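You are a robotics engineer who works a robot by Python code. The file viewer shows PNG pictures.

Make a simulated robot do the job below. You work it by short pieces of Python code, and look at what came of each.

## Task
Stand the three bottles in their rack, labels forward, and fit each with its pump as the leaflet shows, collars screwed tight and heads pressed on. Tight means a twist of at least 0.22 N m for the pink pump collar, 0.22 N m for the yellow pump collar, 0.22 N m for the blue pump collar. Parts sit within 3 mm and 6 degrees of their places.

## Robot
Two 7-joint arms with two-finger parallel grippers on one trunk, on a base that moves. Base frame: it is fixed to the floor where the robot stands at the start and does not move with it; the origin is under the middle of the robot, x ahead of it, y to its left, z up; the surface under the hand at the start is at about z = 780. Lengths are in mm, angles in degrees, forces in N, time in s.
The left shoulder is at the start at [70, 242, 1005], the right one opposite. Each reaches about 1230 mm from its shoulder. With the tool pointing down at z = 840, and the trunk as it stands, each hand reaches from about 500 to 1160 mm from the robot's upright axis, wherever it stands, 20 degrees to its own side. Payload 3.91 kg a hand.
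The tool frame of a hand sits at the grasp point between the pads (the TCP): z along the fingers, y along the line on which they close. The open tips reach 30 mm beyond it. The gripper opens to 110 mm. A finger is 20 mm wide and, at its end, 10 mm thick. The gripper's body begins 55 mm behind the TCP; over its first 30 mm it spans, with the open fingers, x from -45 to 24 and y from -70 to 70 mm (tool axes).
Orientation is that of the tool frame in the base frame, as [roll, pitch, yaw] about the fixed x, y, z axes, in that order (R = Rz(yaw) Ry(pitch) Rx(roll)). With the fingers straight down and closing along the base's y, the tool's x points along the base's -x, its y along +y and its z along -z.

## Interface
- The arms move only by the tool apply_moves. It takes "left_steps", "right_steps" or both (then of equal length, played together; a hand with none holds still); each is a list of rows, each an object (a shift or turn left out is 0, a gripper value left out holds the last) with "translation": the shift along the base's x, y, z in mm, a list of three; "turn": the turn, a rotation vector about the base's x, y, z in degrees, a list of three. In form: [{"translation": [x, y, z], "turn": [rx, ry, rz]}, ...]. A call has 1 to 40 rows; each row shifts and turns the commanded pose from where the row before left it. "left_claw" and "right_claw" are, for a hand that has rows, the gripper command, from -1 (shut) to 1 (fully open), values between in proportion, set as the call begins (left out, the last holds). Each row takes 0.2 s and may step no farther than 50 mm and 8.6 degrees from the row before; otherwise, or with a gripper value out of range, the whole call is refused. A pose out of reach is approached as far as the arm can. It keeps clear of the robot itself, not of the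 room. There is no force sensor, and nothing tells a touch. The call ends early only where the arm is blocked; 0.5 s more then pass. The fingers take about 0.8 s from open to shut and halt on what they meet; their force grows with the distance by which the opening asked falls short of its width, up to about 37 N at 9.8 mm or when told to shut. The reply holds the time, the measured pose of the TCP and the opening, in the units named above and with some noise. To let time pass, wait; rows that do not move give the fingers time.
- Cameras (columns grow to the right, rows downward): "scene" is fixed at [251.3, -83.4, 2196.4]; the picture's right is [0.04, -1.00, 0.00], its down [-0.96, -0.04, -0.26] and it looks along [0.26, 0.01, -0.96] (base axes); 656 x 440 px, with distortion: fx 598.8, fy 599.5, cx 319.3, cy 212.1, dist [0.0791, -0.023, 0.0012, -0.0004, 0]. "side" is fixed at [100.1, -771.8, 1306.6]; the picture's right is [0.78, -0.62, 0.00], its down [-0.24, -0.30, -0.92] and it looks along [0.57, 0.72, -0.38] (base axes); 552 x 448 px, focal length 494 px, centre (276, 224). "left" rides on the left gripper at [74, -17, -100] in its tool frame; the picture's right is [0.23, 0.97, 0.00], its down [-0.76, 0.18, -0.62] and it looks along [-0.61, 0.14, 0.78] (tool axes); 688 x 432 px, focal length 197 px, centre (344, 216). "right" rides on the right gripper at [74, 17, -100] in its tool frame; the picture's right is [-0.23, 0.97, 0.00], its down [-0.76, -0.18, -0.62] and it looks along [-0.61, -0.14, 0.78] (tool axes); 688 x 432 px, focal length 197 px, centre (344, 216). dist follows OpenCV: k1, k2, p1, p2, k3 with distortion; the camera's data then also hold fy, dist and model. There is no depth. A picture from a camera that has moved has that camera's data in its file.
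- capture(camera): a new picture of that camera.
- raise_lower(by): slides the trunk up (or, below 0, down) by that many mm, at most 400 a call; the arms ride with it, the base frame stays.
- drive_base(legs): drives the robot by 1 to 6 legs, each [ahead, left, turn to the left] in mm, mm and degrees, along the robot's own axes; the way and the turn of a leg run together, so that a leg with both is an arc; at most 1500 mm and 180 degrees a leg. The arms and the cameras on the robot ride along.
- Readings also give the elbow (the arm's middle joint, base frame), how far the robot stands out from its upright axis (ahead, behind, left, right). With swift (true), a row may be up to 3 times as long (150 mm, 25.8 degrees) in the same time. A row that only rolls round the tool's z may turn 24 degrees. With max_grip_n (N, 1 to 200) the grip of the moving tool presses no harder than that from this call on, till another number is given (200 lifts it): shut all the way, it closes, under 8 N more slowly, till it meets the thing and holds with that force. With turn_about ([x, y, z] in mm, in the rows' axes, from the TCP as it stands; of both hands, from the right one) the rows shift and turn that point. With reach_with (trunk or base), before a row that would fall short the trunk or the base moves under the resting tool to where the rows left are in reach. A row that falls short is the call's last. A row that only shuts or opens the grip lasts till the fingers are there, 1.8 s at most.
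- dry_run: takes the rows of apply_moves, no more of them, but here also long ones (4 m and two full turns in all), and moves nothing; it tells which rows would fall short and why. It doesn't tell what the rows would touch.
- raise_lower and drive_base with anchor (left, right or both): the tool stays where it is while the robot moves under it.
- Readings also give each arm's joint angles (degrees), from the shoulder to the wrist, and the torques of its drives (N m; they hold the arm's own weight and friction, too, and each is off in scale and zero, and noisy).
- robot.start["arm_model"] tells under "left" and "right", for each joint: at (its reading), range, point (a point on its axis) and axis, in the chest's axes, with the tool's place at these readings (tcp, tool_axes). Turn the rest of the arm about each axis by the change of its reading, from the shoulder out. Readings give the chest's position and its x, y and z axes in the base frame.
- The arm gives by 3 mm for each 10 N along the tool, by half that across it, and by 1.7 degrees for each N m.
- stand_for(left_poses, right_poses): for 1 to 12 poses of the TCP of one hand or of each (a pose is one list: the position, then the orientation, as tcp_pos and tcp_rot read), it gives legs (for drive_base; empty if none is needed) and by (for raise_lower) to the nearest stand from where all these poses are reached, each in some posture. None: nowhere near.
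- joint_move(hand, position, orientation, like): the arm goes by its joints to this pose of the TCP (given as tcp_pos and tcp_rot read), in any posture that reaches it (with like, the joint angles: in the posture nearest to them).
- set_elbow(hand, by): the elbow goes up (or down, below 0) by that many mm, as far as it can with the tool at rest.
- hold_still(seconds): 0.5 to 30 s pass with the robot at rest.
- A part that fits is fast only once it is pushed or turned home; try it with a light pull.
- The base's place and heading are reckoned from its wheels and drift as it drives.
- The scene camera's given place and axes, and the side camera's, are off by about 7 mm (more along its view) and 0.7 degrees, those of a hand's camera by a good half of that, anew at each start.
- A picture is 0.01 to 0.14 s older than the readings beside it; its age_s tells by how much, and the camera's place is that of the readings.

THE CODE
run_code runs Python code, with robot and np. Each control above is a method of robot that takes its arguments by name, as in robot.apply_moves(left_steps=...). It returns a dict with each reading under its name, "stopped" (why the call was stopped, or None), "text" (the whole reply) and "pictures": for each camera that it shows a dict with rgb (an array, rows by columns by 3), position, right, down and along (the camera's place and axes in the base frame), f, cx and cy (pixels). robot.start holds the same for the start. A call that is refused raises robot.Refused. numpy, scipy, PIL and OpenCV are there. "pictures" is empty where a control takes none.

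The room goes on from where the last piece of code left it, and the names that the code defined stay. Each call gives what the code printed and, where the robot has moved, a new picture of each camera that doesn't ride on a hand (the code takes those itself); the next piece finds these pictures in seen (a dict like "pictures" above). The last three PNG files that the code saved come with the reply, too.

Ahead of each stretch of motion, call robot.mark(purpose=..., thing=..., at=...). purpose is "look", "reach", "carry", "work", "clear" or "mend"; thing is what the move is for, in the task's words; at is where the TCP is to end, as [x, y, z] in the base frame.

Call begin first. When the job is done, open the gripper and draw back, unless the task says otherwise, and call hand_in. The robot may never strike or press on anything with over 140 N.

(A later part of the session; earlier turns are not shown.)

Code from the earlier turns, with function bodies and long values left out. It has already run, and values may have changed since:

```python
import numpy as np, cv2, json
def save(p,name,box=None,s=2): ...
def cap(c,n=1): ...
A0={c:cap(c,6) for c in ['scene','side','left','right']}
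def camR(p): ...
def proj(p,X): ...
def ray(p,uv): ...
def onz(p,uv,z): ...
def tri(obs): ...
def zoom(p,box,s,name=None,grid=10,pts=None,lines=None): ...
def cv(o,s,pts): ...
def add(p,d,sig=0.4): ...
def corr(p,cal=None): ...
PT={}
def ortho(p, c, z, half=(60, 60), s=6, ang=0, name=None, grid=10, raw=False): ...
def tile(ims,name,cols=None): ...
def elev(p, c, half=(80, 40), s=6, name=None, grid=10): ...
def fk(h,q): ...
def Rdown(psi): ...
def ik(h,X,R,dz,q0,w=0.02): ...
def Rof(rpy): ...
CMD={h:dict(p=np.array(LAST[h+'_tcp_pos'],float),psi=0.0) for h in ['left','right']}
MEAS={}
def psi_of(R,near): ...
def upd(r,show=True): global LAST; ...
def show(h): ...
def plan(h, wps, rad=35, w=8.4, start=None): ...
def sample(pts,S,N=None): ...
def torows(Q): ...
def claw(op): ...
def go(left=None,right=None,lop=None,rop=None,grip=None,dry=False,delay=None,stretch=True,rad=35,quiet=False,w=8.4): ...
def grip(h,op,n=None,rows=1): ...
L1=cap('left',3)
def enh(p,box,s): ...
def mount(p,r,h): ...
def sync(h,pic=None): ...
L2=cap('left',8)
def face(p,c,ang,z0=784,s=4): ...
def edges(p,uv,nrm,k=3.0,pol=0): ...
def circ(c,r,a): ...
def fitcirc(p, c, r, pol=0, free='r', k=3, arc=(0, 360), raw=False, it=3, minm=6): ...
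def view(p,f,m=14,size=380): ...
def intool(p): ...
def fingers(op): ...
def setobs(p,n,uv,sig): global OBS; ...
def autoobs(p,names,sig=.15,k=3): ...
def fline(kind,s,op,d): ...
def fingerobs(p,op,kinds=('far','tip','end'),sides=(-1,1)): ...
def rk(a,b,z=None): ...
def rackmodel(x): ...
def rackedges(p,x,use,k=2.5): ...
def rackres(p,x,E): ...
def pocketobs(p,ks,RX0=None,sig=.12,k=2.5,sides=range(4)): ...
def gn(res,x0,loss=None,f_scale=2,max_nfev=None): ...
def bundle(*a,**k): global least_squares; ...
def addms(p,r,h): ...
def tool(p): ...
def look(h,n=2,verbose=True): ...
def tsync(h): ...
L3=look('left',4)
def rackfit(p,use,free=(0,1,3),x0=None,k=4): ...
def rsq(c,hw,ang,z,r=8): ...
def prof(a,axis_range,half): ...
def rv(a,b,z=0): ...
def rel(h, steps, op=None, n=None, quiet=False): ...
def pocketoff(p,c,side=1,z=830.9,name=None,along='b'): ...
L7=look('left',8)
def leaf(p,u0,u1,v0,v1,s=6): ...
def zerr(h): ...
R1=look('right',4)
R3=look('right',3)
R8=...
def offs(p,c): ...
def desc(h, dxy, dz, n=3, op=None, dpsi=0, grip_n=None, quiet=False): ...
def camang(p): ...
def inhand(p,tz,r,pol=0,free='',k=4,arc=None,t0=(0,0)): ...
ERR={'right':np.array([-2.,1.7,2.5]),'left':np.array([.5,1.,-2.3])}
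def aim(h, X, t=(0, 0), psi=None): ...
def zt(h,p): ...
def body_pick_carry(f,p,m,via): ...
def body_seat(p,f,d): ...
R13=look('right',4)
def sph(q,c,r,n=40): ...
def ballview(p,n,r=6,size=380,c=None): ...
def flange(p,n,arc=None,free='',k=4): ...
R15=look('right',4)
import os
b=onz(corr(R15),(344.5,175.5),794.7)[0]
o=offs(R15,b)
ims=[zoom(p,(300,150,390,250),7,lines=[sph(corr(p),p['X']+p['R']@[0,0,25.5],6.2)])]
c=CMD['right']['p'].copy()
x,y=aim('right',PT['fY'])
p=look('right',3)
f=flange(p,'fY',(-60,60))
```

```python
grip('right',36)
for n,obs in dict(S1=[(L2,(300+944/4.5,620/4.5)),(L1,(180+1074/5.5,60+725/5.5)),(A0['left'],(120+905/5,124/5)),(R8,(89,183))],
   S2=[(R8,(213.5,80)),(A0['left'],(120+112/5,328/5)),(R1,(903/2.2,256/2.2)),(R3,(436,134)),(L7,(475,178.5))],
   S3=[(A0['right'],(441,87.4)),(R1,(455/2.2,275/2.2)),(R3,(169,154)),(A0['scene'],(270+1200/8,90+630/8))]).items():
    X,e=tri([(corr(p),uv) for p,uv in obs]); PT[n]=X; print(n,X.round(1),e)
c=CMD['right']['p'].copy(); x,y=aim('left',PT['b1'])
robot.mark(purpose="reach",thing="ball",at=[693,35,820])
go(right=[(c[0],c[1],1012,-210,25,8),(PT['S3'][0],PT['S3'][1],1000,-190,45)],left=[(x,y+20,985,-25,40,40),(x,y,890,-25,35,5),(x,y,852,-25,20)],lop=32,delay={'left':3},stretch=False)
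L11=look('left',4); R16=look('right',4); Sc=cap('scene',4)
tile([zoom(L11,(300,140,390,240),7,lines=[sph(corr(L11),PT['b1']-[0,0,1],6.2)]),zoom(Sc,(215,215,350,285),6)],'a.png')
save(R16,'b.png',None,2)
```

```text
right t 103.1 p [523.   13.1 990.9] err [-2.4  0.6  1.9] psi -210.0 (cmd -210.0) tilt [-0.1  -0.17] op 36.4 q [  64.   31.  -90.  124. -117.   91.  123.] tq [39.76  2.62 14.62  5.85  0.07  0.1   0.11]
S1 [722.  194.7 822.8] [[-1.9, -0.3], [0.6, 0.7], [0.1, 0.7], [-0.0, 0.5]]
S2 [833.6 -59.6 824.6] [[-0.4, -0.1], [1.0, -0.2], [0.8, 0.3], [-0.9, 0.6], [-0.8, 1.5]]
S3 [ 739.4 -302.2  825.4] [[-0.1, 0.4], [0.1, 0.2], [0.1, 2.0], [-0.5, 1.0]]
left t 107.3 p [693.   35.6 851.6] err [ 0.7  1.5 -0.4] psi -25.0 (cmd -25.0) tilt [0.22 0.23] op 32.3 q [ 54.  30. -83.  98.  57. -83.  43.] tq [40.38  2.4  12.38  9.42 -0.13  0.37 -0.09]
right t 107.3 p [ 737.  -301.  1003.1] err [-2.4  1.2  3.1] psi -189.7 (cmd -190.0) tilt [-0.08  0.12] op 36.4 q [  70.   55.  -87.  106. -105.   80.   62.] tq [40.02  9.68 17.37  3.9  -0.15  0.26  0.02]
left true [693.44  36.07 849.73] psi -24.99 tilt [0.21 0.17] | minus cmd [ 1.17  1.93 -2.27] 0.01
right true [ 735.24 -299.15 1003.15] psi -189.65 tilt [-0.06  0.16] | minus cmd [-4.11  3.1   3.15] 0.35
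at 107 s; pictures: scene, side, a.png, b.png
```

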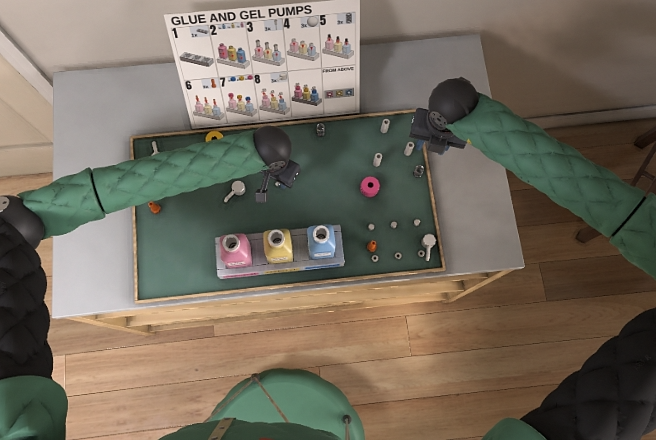

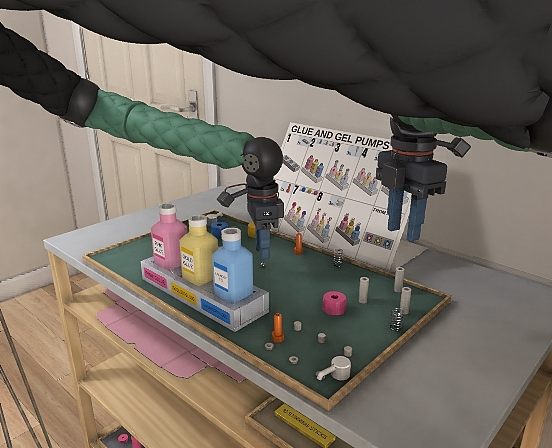

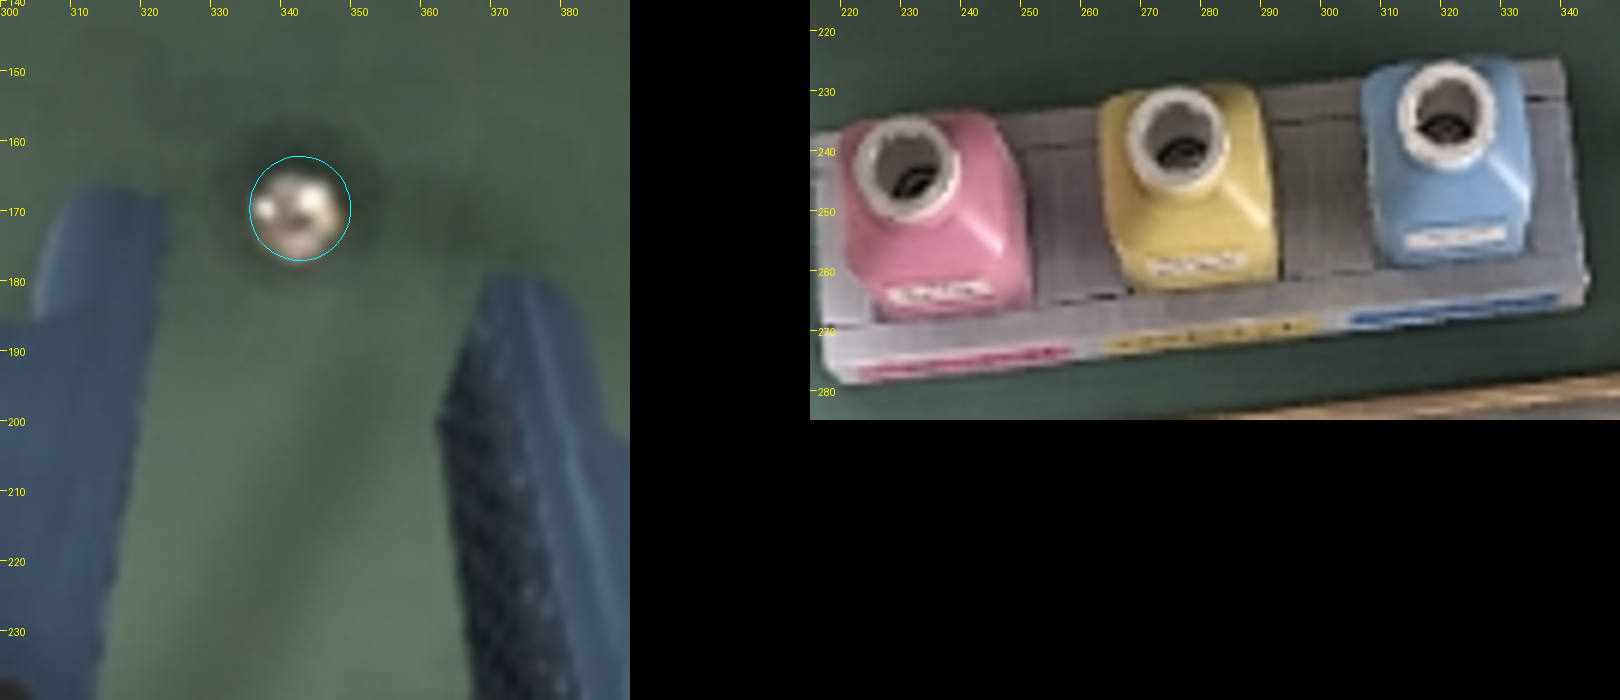

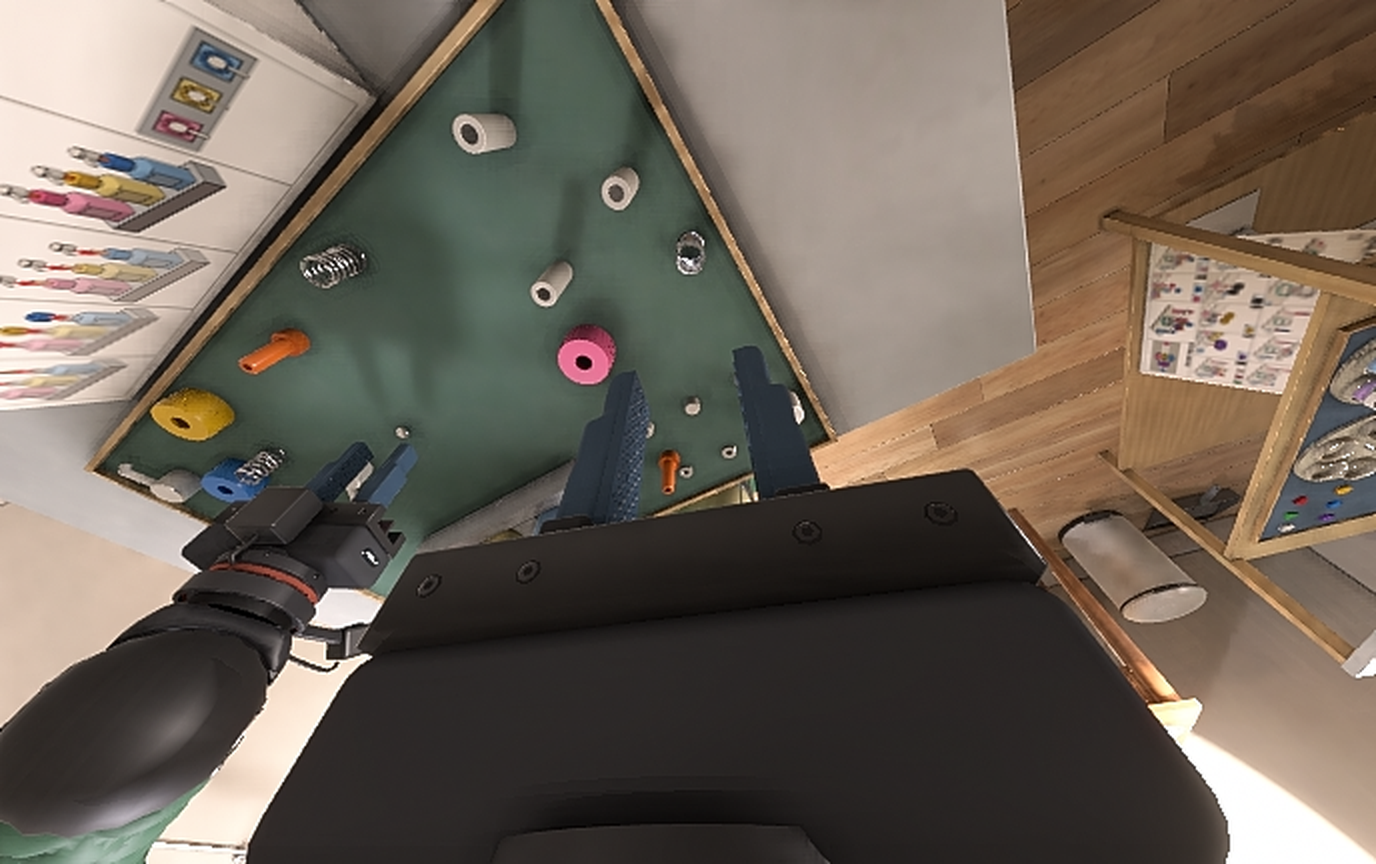

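```python
b=onz(corr(L11),(342.4,170),794.7)[0]; o=offs(L11,b); print(b,o)
desc('left',o[:2],820.8-zt('left',L11),4)
grip('left',0,8)
p=look('left',2); ims=[zoom(p,(300,150,390,250),7,lines=[sph(corr(p),p['X']+p['R']@[0,0,25.5],6.2)])]
assert 9.5<MEAS['left']['op']<13.5
c=CMD['left']['p'].copy(); x,y=aim('left',PT['fP'])
robot.mark(purpose="carry",thing="ball",at=[508,109,990])
go(left=[(c[0],c[1],890,-25,35,5),(c[0]-20,c[1]+10,1016,-25,45,35),(x,y,1018,-25,42,14),(x,y,993,-25,12)])
p=look('left',3); f=flange(p,'fP',(-60,60)); print(f['c'],f['t'],f['rms'])
ims.append(zoom(p,(300,150,390,250),7,lines=[f['line'],sph(corr(p),p['X']+p['R']@[0,0,25.5],6.2)])); tile(ims,'a.png')
```

```text
[692.89525532  34.6939426  794.7       ] [ -0.53997908  -1.37606601 -55.02590807]
left t 108.5 p [690.8  34.5 820.7] err [-0.9  1.7 -1.4] psi -24.9 (cmd -25.0) tilt [0.13 0.27] op 32.3 q [ 53.  29. -83.  96.  56. -82.  42.] tq [40.63  2.79 11.96  9.74 -0.3   0.4  -0.06]
left t 110.7 p [690.9  34.  820.8] err [-0.8  1.2 -1.3] psi -25.0 (cmd -25.0) tilt [-0.18  0.08] op 11.0 q [ 53.  29. -83.  96.  56. -82.  42.] tq [40.4   3.14 11.85  9.17 -0.17  0.32 -0.11]
left true [692.26  33.22 820.99] psi -24.95 tilt [-0.13  0.16] | minus cmd [ 0.53  0.46 -1.15] 0.05
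left t 113.6 p [509.  108.  991.9] err [ 1.7 -0.2 -1.1] psi -25.0 (cmd -25.0) tilt [-0.18  0.08] op 11.0 q [ 54.  45. -80. 131.  60. -94.  58.] tq [31.49  6.86 10.39  8.75 -0.25  0.35 -0.07]
left true [509.68 108.48 992.42] psi -24.82 tilt [-0.25  0.22] | minus cmd [ 2.38  0.28 -0.58] 0.18
[508.22856457 109.11594122 957.        ] [ 1.39191095 -0.09238288 35.4290575 ] 0.07117820498181306
at 114 s; pictures: scene, side, a.png
```

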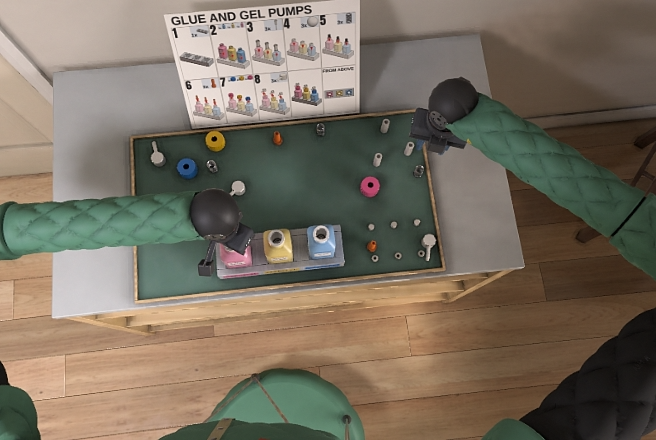

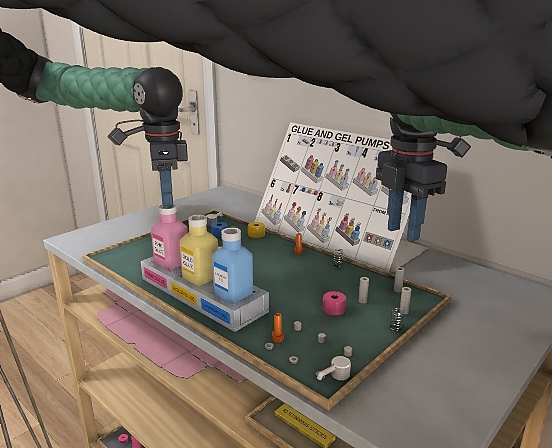

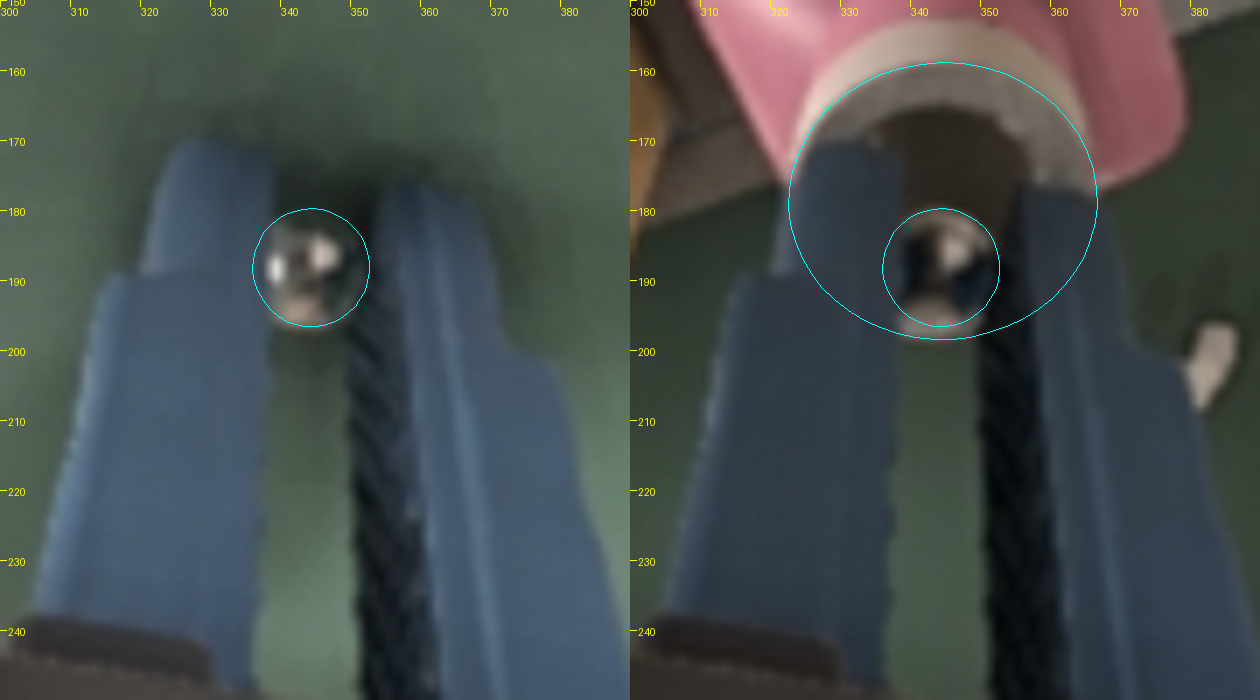

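```python
grip('left',36)
c=CMD['left']['p'].copy(); x,y=aim('left',PT['S1'])
robot.mark(purpose="reach",thing="spring",at=[722,195,841])
go(left=[(c[0],c[1],1010,-25,25,8),(x-25,y-8,990,-25,45,40),(x,y,905,-25,40,5),(x,y,872,-25,20)])
L12=look('left',4); Sc=cap('scene',6)
q=corr(L12); t=np.linspace(0,6.283,40)
tile([zoom(L12,(305,130,385,220),10,lines=[proj(q,circ([*PT['S1'][:2],z],9,t)) for z in (789,825)]),zoom(Sc,(218,220,335,260),8)],'a.png')
tile([enh(R13,(0,0,60,45),10),enh(L3,(510,140,580,190),9),enh(R3,(405,105,460,155),9),enh(R13,(90,260,150,310),9)],'b.png',2)
```

```text
left t 114.3 p [510.1 107.7 993.4] err [ 2.8 -0.5  0.4] psi -25.0 (cmd -25.0) tilt [-0.23  0.22] op 35.8 q [ 54.  45. -80. 131.  60. -94.  58.] tq [31.82  6.86 10.56  8.96 -0.23  0.32 -0.01]
left t 116.9 p [723.1 193.3 869.7] err [ 1.6 -0.4 -2.3] psi -25.0 (cmd -25.0) tilt [-0.23  0.22] op 35.8 q [ 54.  43. -79. 100.  62. -81.  32.] tq [39.09  7.78 12.79  8.03 -0.33  0.36 -0.02]
left true [723.   193.1  868.79] psi -25.00 tilt [-0.1  0.3] | minus cmd [ 1.51 -0.6  -3.21] 0.0
at 117 s; pictures: scene, side, a.png, b.png
```

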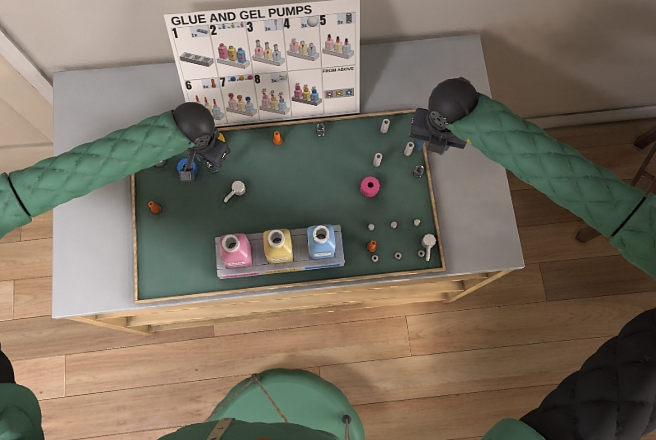

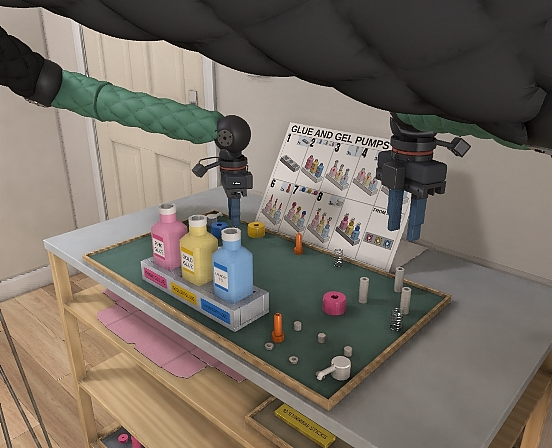

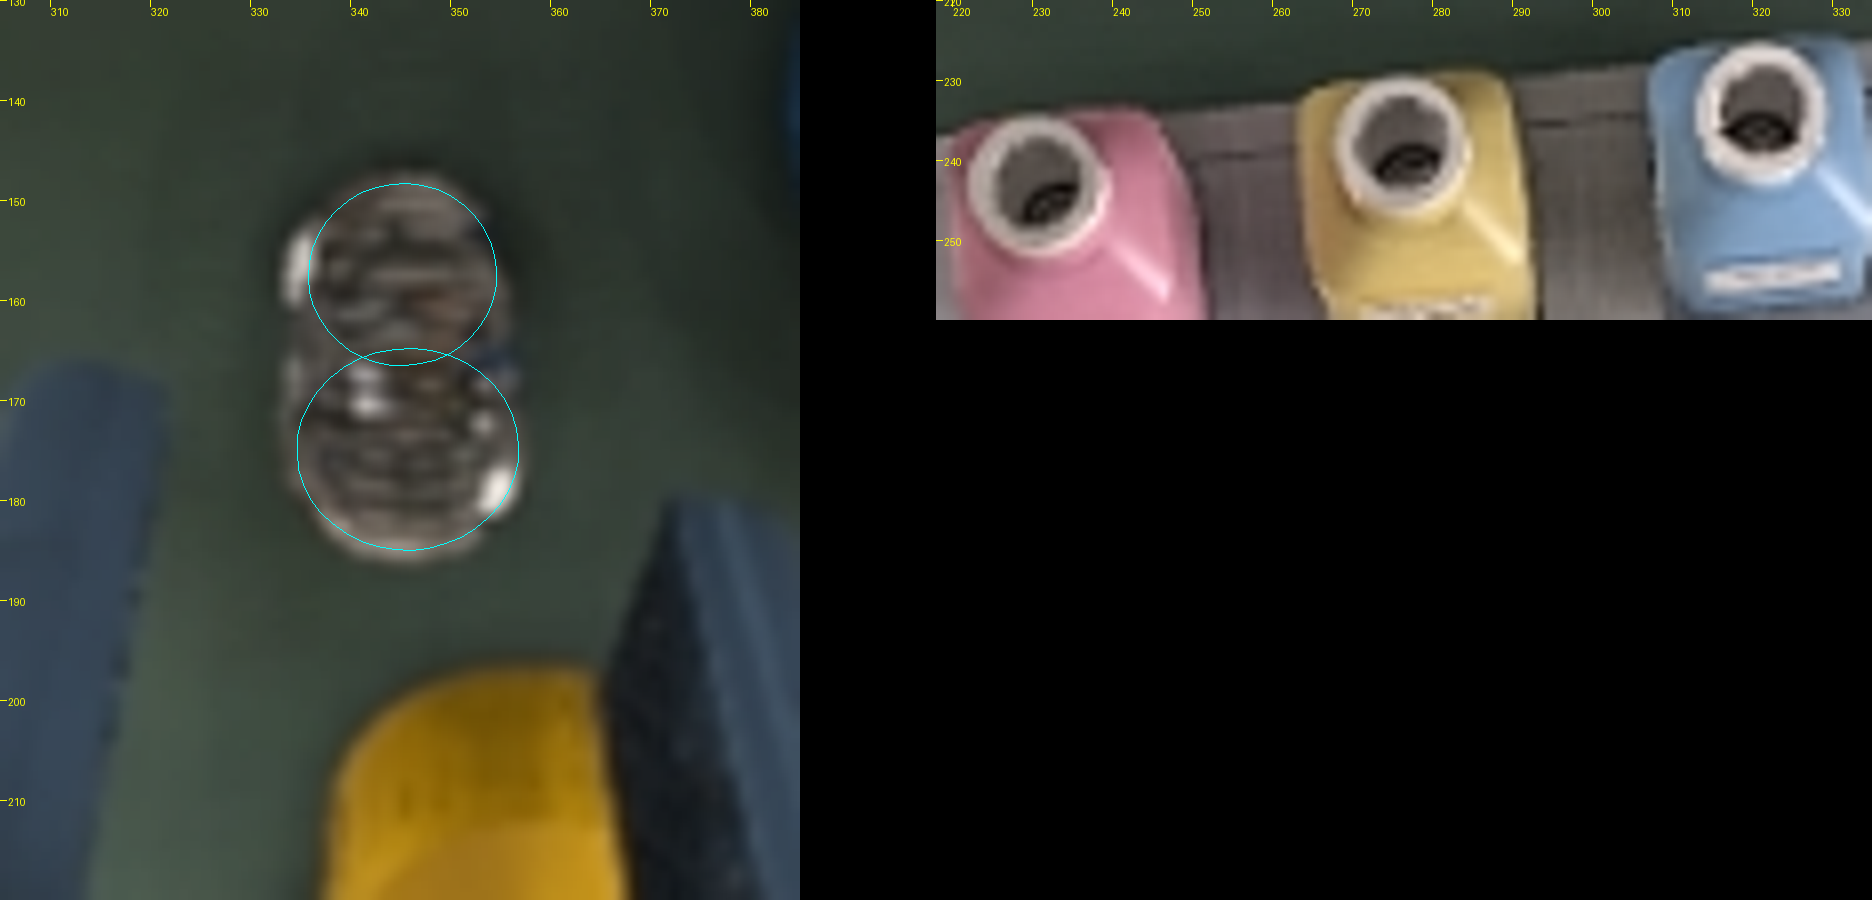

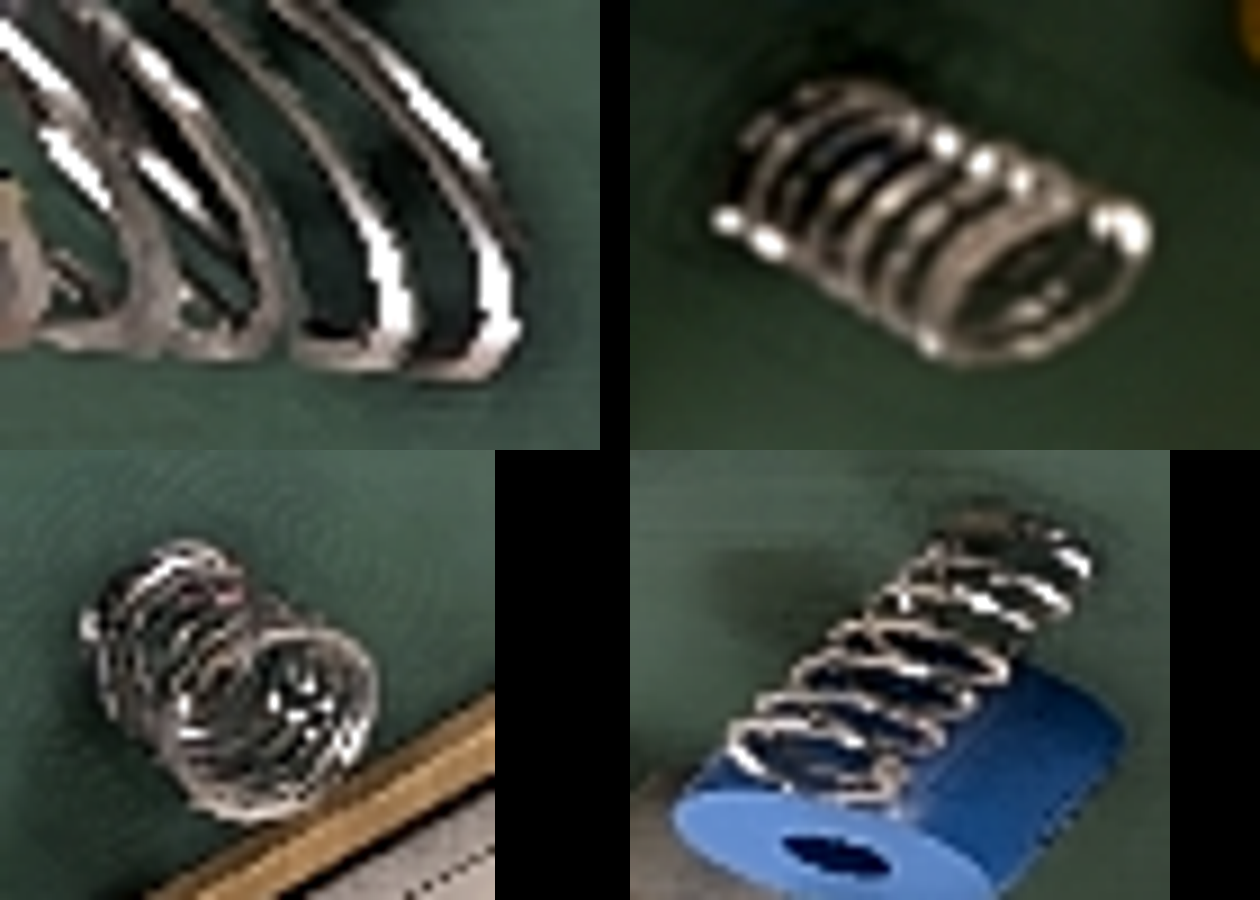

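```python
b=onz(corr(L12),(344.8,175.1),825)[0]; o=offs(L12,b); print(b,o)
desc('left',o[:2],840-zt('left',L12),3)
grip('left',0,8)
p=look('left',6); q=corr(p); tz=zt('left',p)
def tcirc(p,t,r): 
    a=np.linspace(0,6.283,50); return proj(corr(p),p['X']+np.c_[t[0]+r*np.cos(a),t[1]+r*np.sin(a),np.full(50,t[2])]@p['R'].T)
zoom(p,(305,145,385,225),12,'a.png',lines=[tcirc(p,(0,0,tz-825),9.8),tcirc(p,(0,0,tz-789),9.8)])
SPL=p; print(tz)
```

```text
[721.66243997 193.93837651 825.        ] [ -1.33948143   0.84293303 -43.79473695]
left t 118.0 p [721.2 194.2 841.2] err [ 1.  -0.3 -1.6] psi -25.0 (cmd -25.0) tilt [-0.27  0.13] op 35.8 q [ 53.  42. -80.  98.  61. -78.  31.] tq [38.45  8.06 12.79  7.98 -0.27  0.42 -0.08]
left t 119.7 p [721.  194.2 841.3] err [ 0.8 -0.3 -1.5] psi -25.0 (cmd -25.0) tilt [-0.13 -0.05] op 18.8 q [ 53.  42. -80.  98.  61. -78.  31.] tq [39.23  7.2  12.22  8.35 -0.1   0.33  0.01]
left true [721.77 193.74 841.81] psi -24.90 tilt [-0.13  0.08] | minus cmd [ 1.62 -0.8  -0.94] 0.1
841.554458076502
at 120 s; pictures: scene, side, a.png
```

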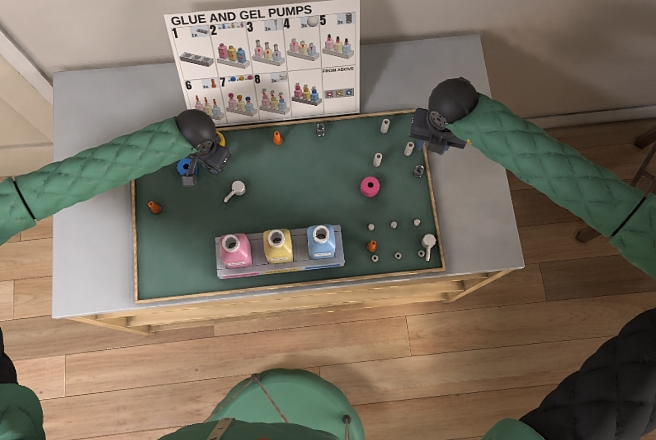

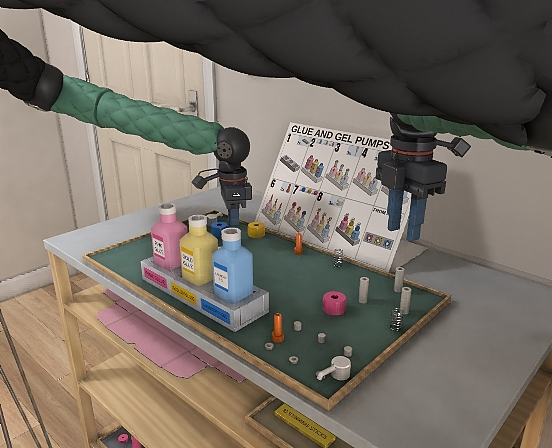

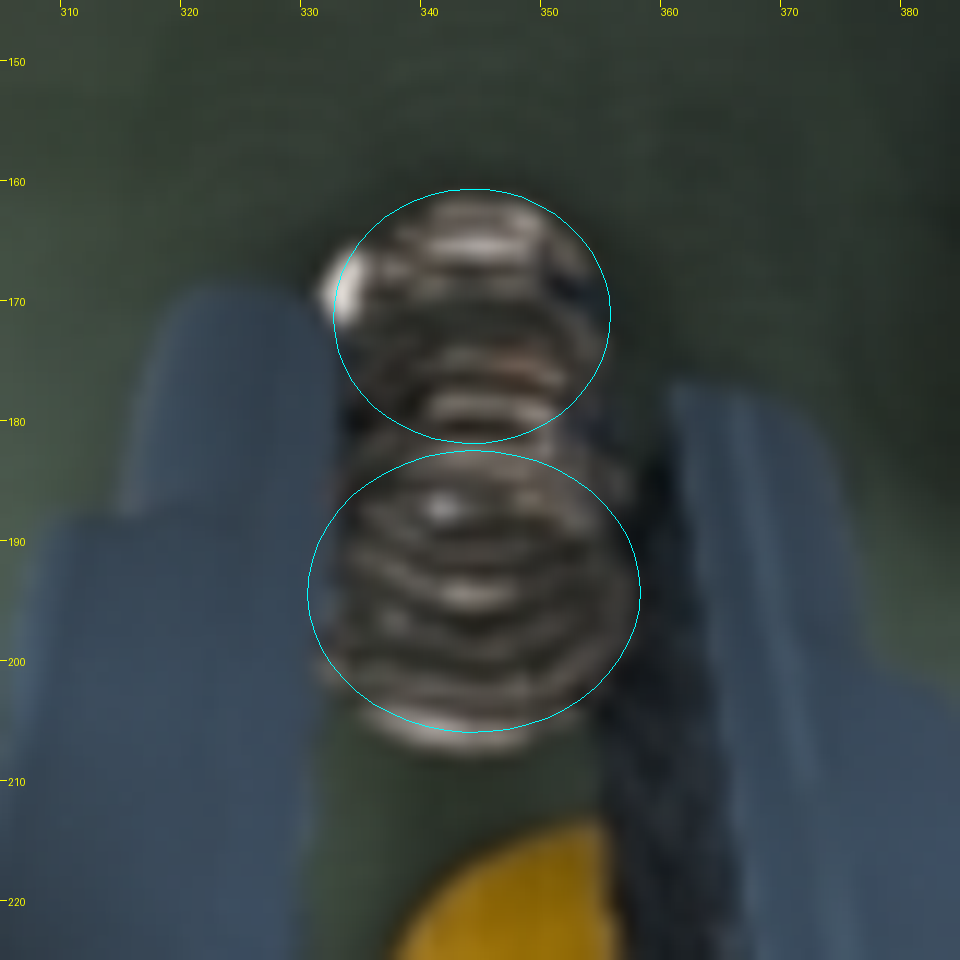

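```python
ERR['left']=np.array([1.6,0.,-1.3])
c=CMD['left']['p'].copy(); x,y=aim('left',PT['fP']+[.3,0,0],(-.8,0))
robot.mark(purpose="carry",thing="spring",at=[508,109,990])
go(left=[(c[0],c[1],900,-25,35,5),(c[0]-30,c[1]-10,1042,-25,45,40),(x,y,1045,-25,42,14),(x,y,1016.5,-25,14)])
p=look('left',4); f=flange(p,'fP',(-100,100)); print(f['c'],f['t'],f['rms'])
zoom(p,(305,135,385,225),11,'a.png',lines=[f['line'],tcirc(p,(-.8,0,53),9.6)])
```

```text
left t 122.6 p [ 505.9  111.4 1014.3] err [ 0.1  1.9 -2.2] psi -25.0 (cmd -25.0) tilt [-0.22 -0.01] op 18.8 q [ 56.  46. -80. 133.  63. -95.  59.] tq [32.23  6.54 10.78  8.56 -0.1   0.27 -0.09]
left true [ 507.59  112.34 1014.37] psi -24.94 tilt [-0.17  0.05] | minus cmd [ 1.82  2.8  -2.13] 0.06
[508.3502973  111.41736451 957.        ] [-1.25205302 -0.49223981 57.36378109] 0.06792755607984302
at 123 s; pictures: scene, side, a.png
```

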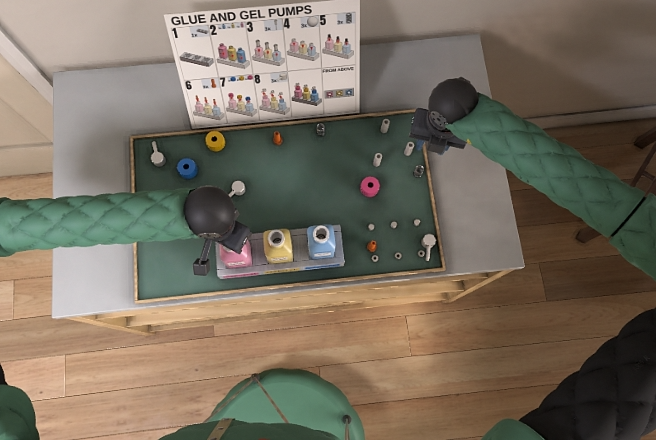

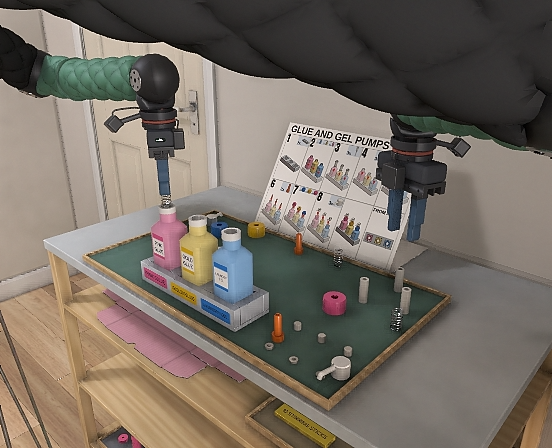

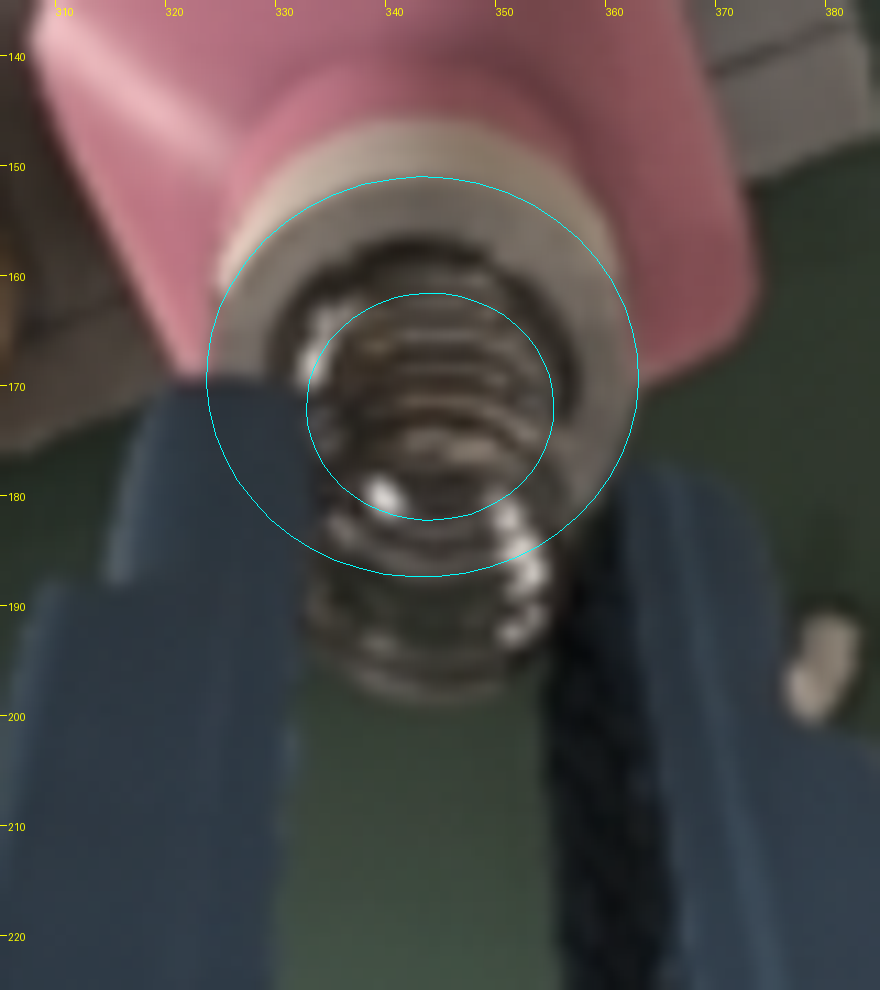

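```python
S=cap('side',8); p2=look('left',8)
tile([elev(S,[*PT['fP'][:2],975],(40,30),11),enh(p2,(315,140,375,220),11),enh(SPL,(315,140,375,220),11)][:2],'a.png')
tile([enh(p2,(315,140,375,220),11),enh(SPL,(315,140,375,220),11)],'b.png')
for z in (16.5,20,24,28): print(z,tcirc(p2,(-.8,0,z),9.6)[:,1].max().round(1),tcirc(p2,(-.8,0,z+36),9.6)[:,1].min().round(1))
```

```text
left true [ 507.59  112.34 1014.37] psi -24.94 tilt [-0.17  0.05] | minus cmd [ 1.82  2.8  -2.13] 0.06
16.5 206.7 161.9
20 203.9 160.2
24 200.9 158.3
28 198.0 156.4
at 123 s; pictures: a.png, b.png
```

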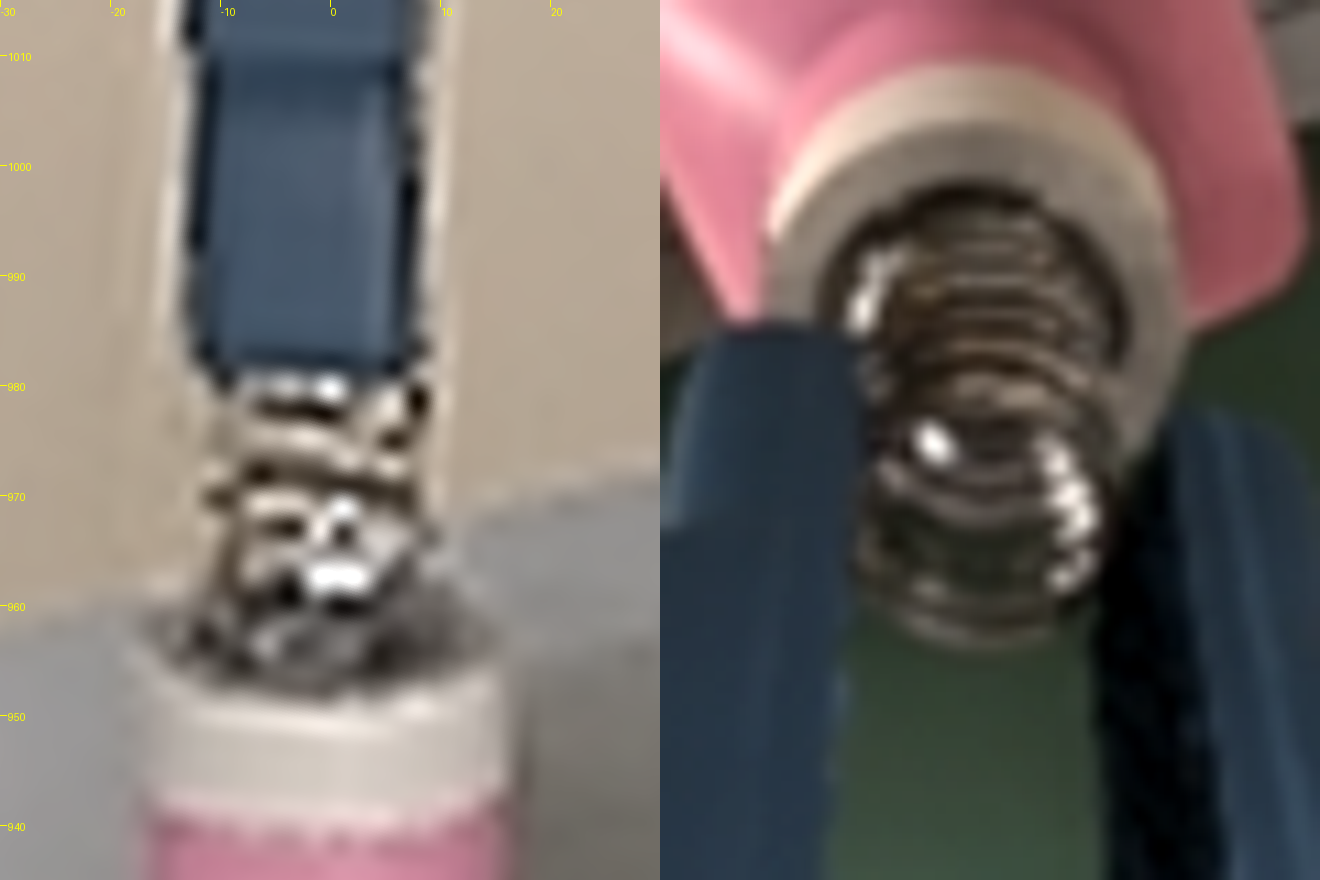

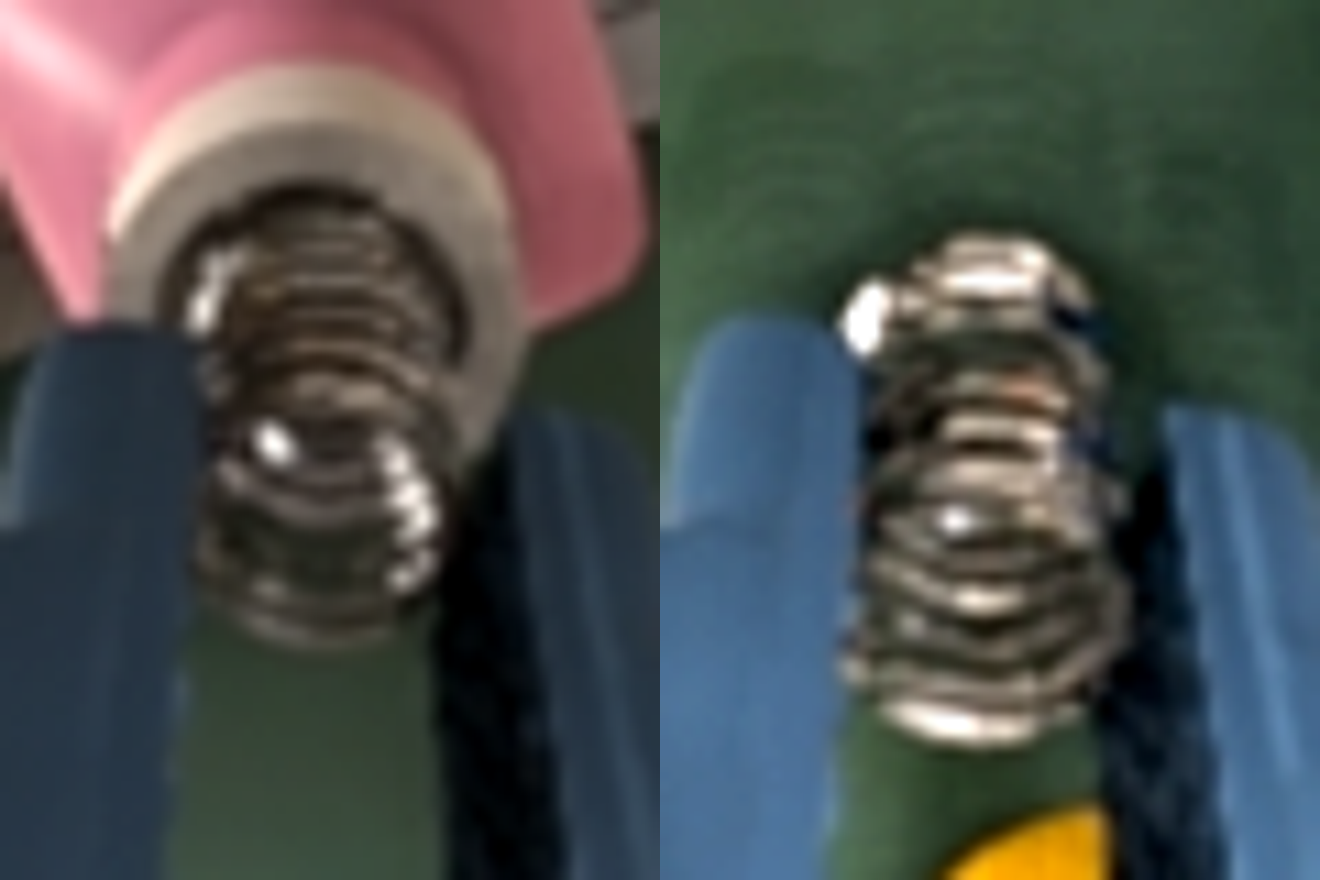

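```python
d=p['R']@np.r_[-.45,-.4,0]
desc('left',d[:2],-23,3)
p=look('left',4); ims=[enh(p,(310,150,380,230),9)]
robot.mark(purpose="clear",thing="spring",at=[508,109,1015])
grip('left',36)
p=look('left',4); ims.append(enh(p,(310,150,380,230),9)); tile(ims,'a.png')
```

```text
left t 123.7 p [506.1 111.7 992.9] err [ 0.1  2.7 -0.6] psi -25.0 (cmd -25.0) tilt [-0.13 -0.05] op 18.8 q [ 55.  46. -81. 131.  60. -93.  58.] tq [31.71  7.28 10.6   8.75 -0.28  0.39  0.02]
left true [506.82 110.76 992.46] psi -24.90 tilt [-0.1   0.04] | minus cmd [ 0.8   1.78 -1.04] 0.1
left t 124.3 p [506.2 112.  992.8] err [ 0.2  3.  -0.7] psi -25.0 (cmd -25.0) tilt [-0.22 -0.01] op 35.7 q [ 55.  46. -81. 131.  60. -94.  58.] tq [31.    6.55 10.31  8.76 -0.36  0.3  -0.07]
left true [506.9  111.07 992.45] psi -24.89 tilt [-0.17  0.09] | minus cmd [ 0.88  2.09 -1.05] 0.11
at 124 s; pictures: scene, side, a.png
```

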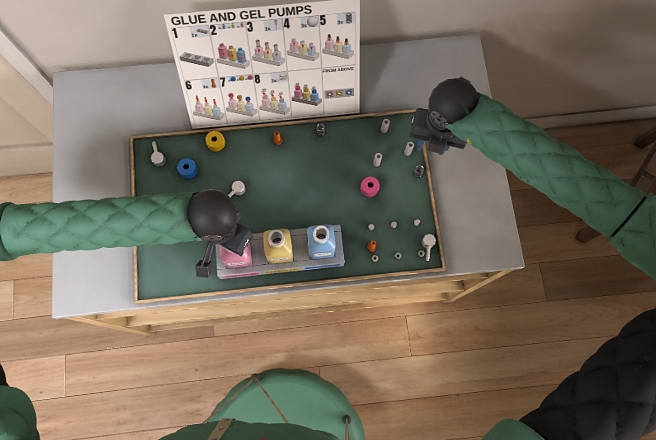

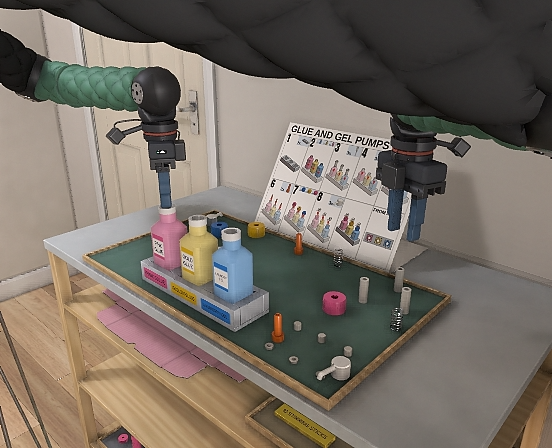

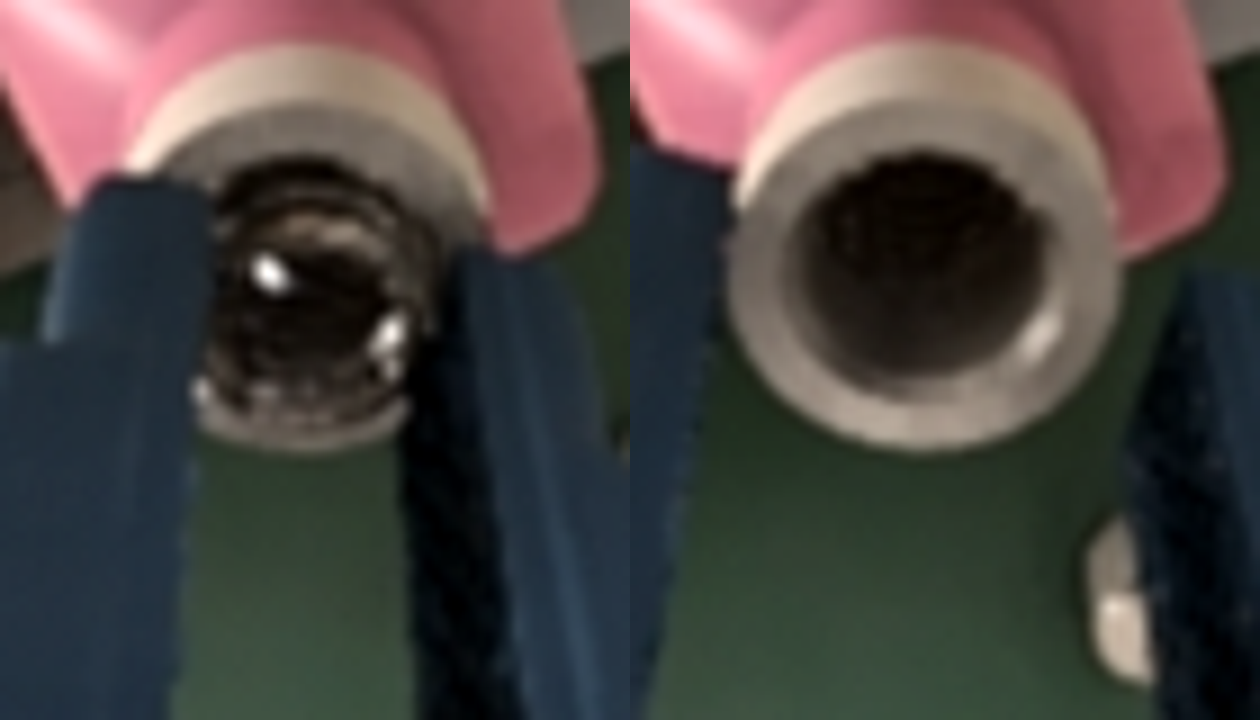

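```python
ERR['right']=np.array([-2.0,2.3,2.3])
c=CMD['left']['p'].copy(); x,y=aim('right',PT['S3'])
robot.mark(purpose="reach",thing="spring",at=[739,-302,833])
go(left=[(c[0],c[1],1012,-25,25,8),(612,319,1000,-25,45)],right=[(x,y,905,-190,35,5),(x,y,868,-190,20)],stretch=False)
R17=look('right',4); Sc=cap('scene',6); q=corr(R17)
tile([zoom(R17,(305,130,385,220),10,lines=[proj(q,circ([*PT['S3'][:2],z],9.6,t)) for z in (789,825)]),zoom(Sc,(218,220,335,260),8)],'a.png')
```

```text
left t 126.7 p [613.1 320.2 999.7] err [ 1.1  1.2 -0.3] psi -25.0 (cmd -25.0) tilt [-0.22 -0.01] op 35.7 q [ 56.  64. -75. 121.  69. -84.  31.] tq [29.57 12.26 12.78  6.77 -0.32  0.22 -0.02]
right t 126.7 p [ 740.8 -301.8  870.5] err [-0.6  2.7  2.5] psi -189.7 (cmd -190.0) tilt [-0.1   0.02] op 36.4 q [  63.   51.  -90.   97. -110.   71.   59.] tq [40.69 12.51 16.86  3.16  0.08  0.03  0.09]
right true [ 738.21 -301.68  870.14] psi -189.65 tilt [-0.08  0.08] | minus cmd [-3.14  2.87  2.14] 0.35
at 127 s; pictures: scene, side, a.png
```

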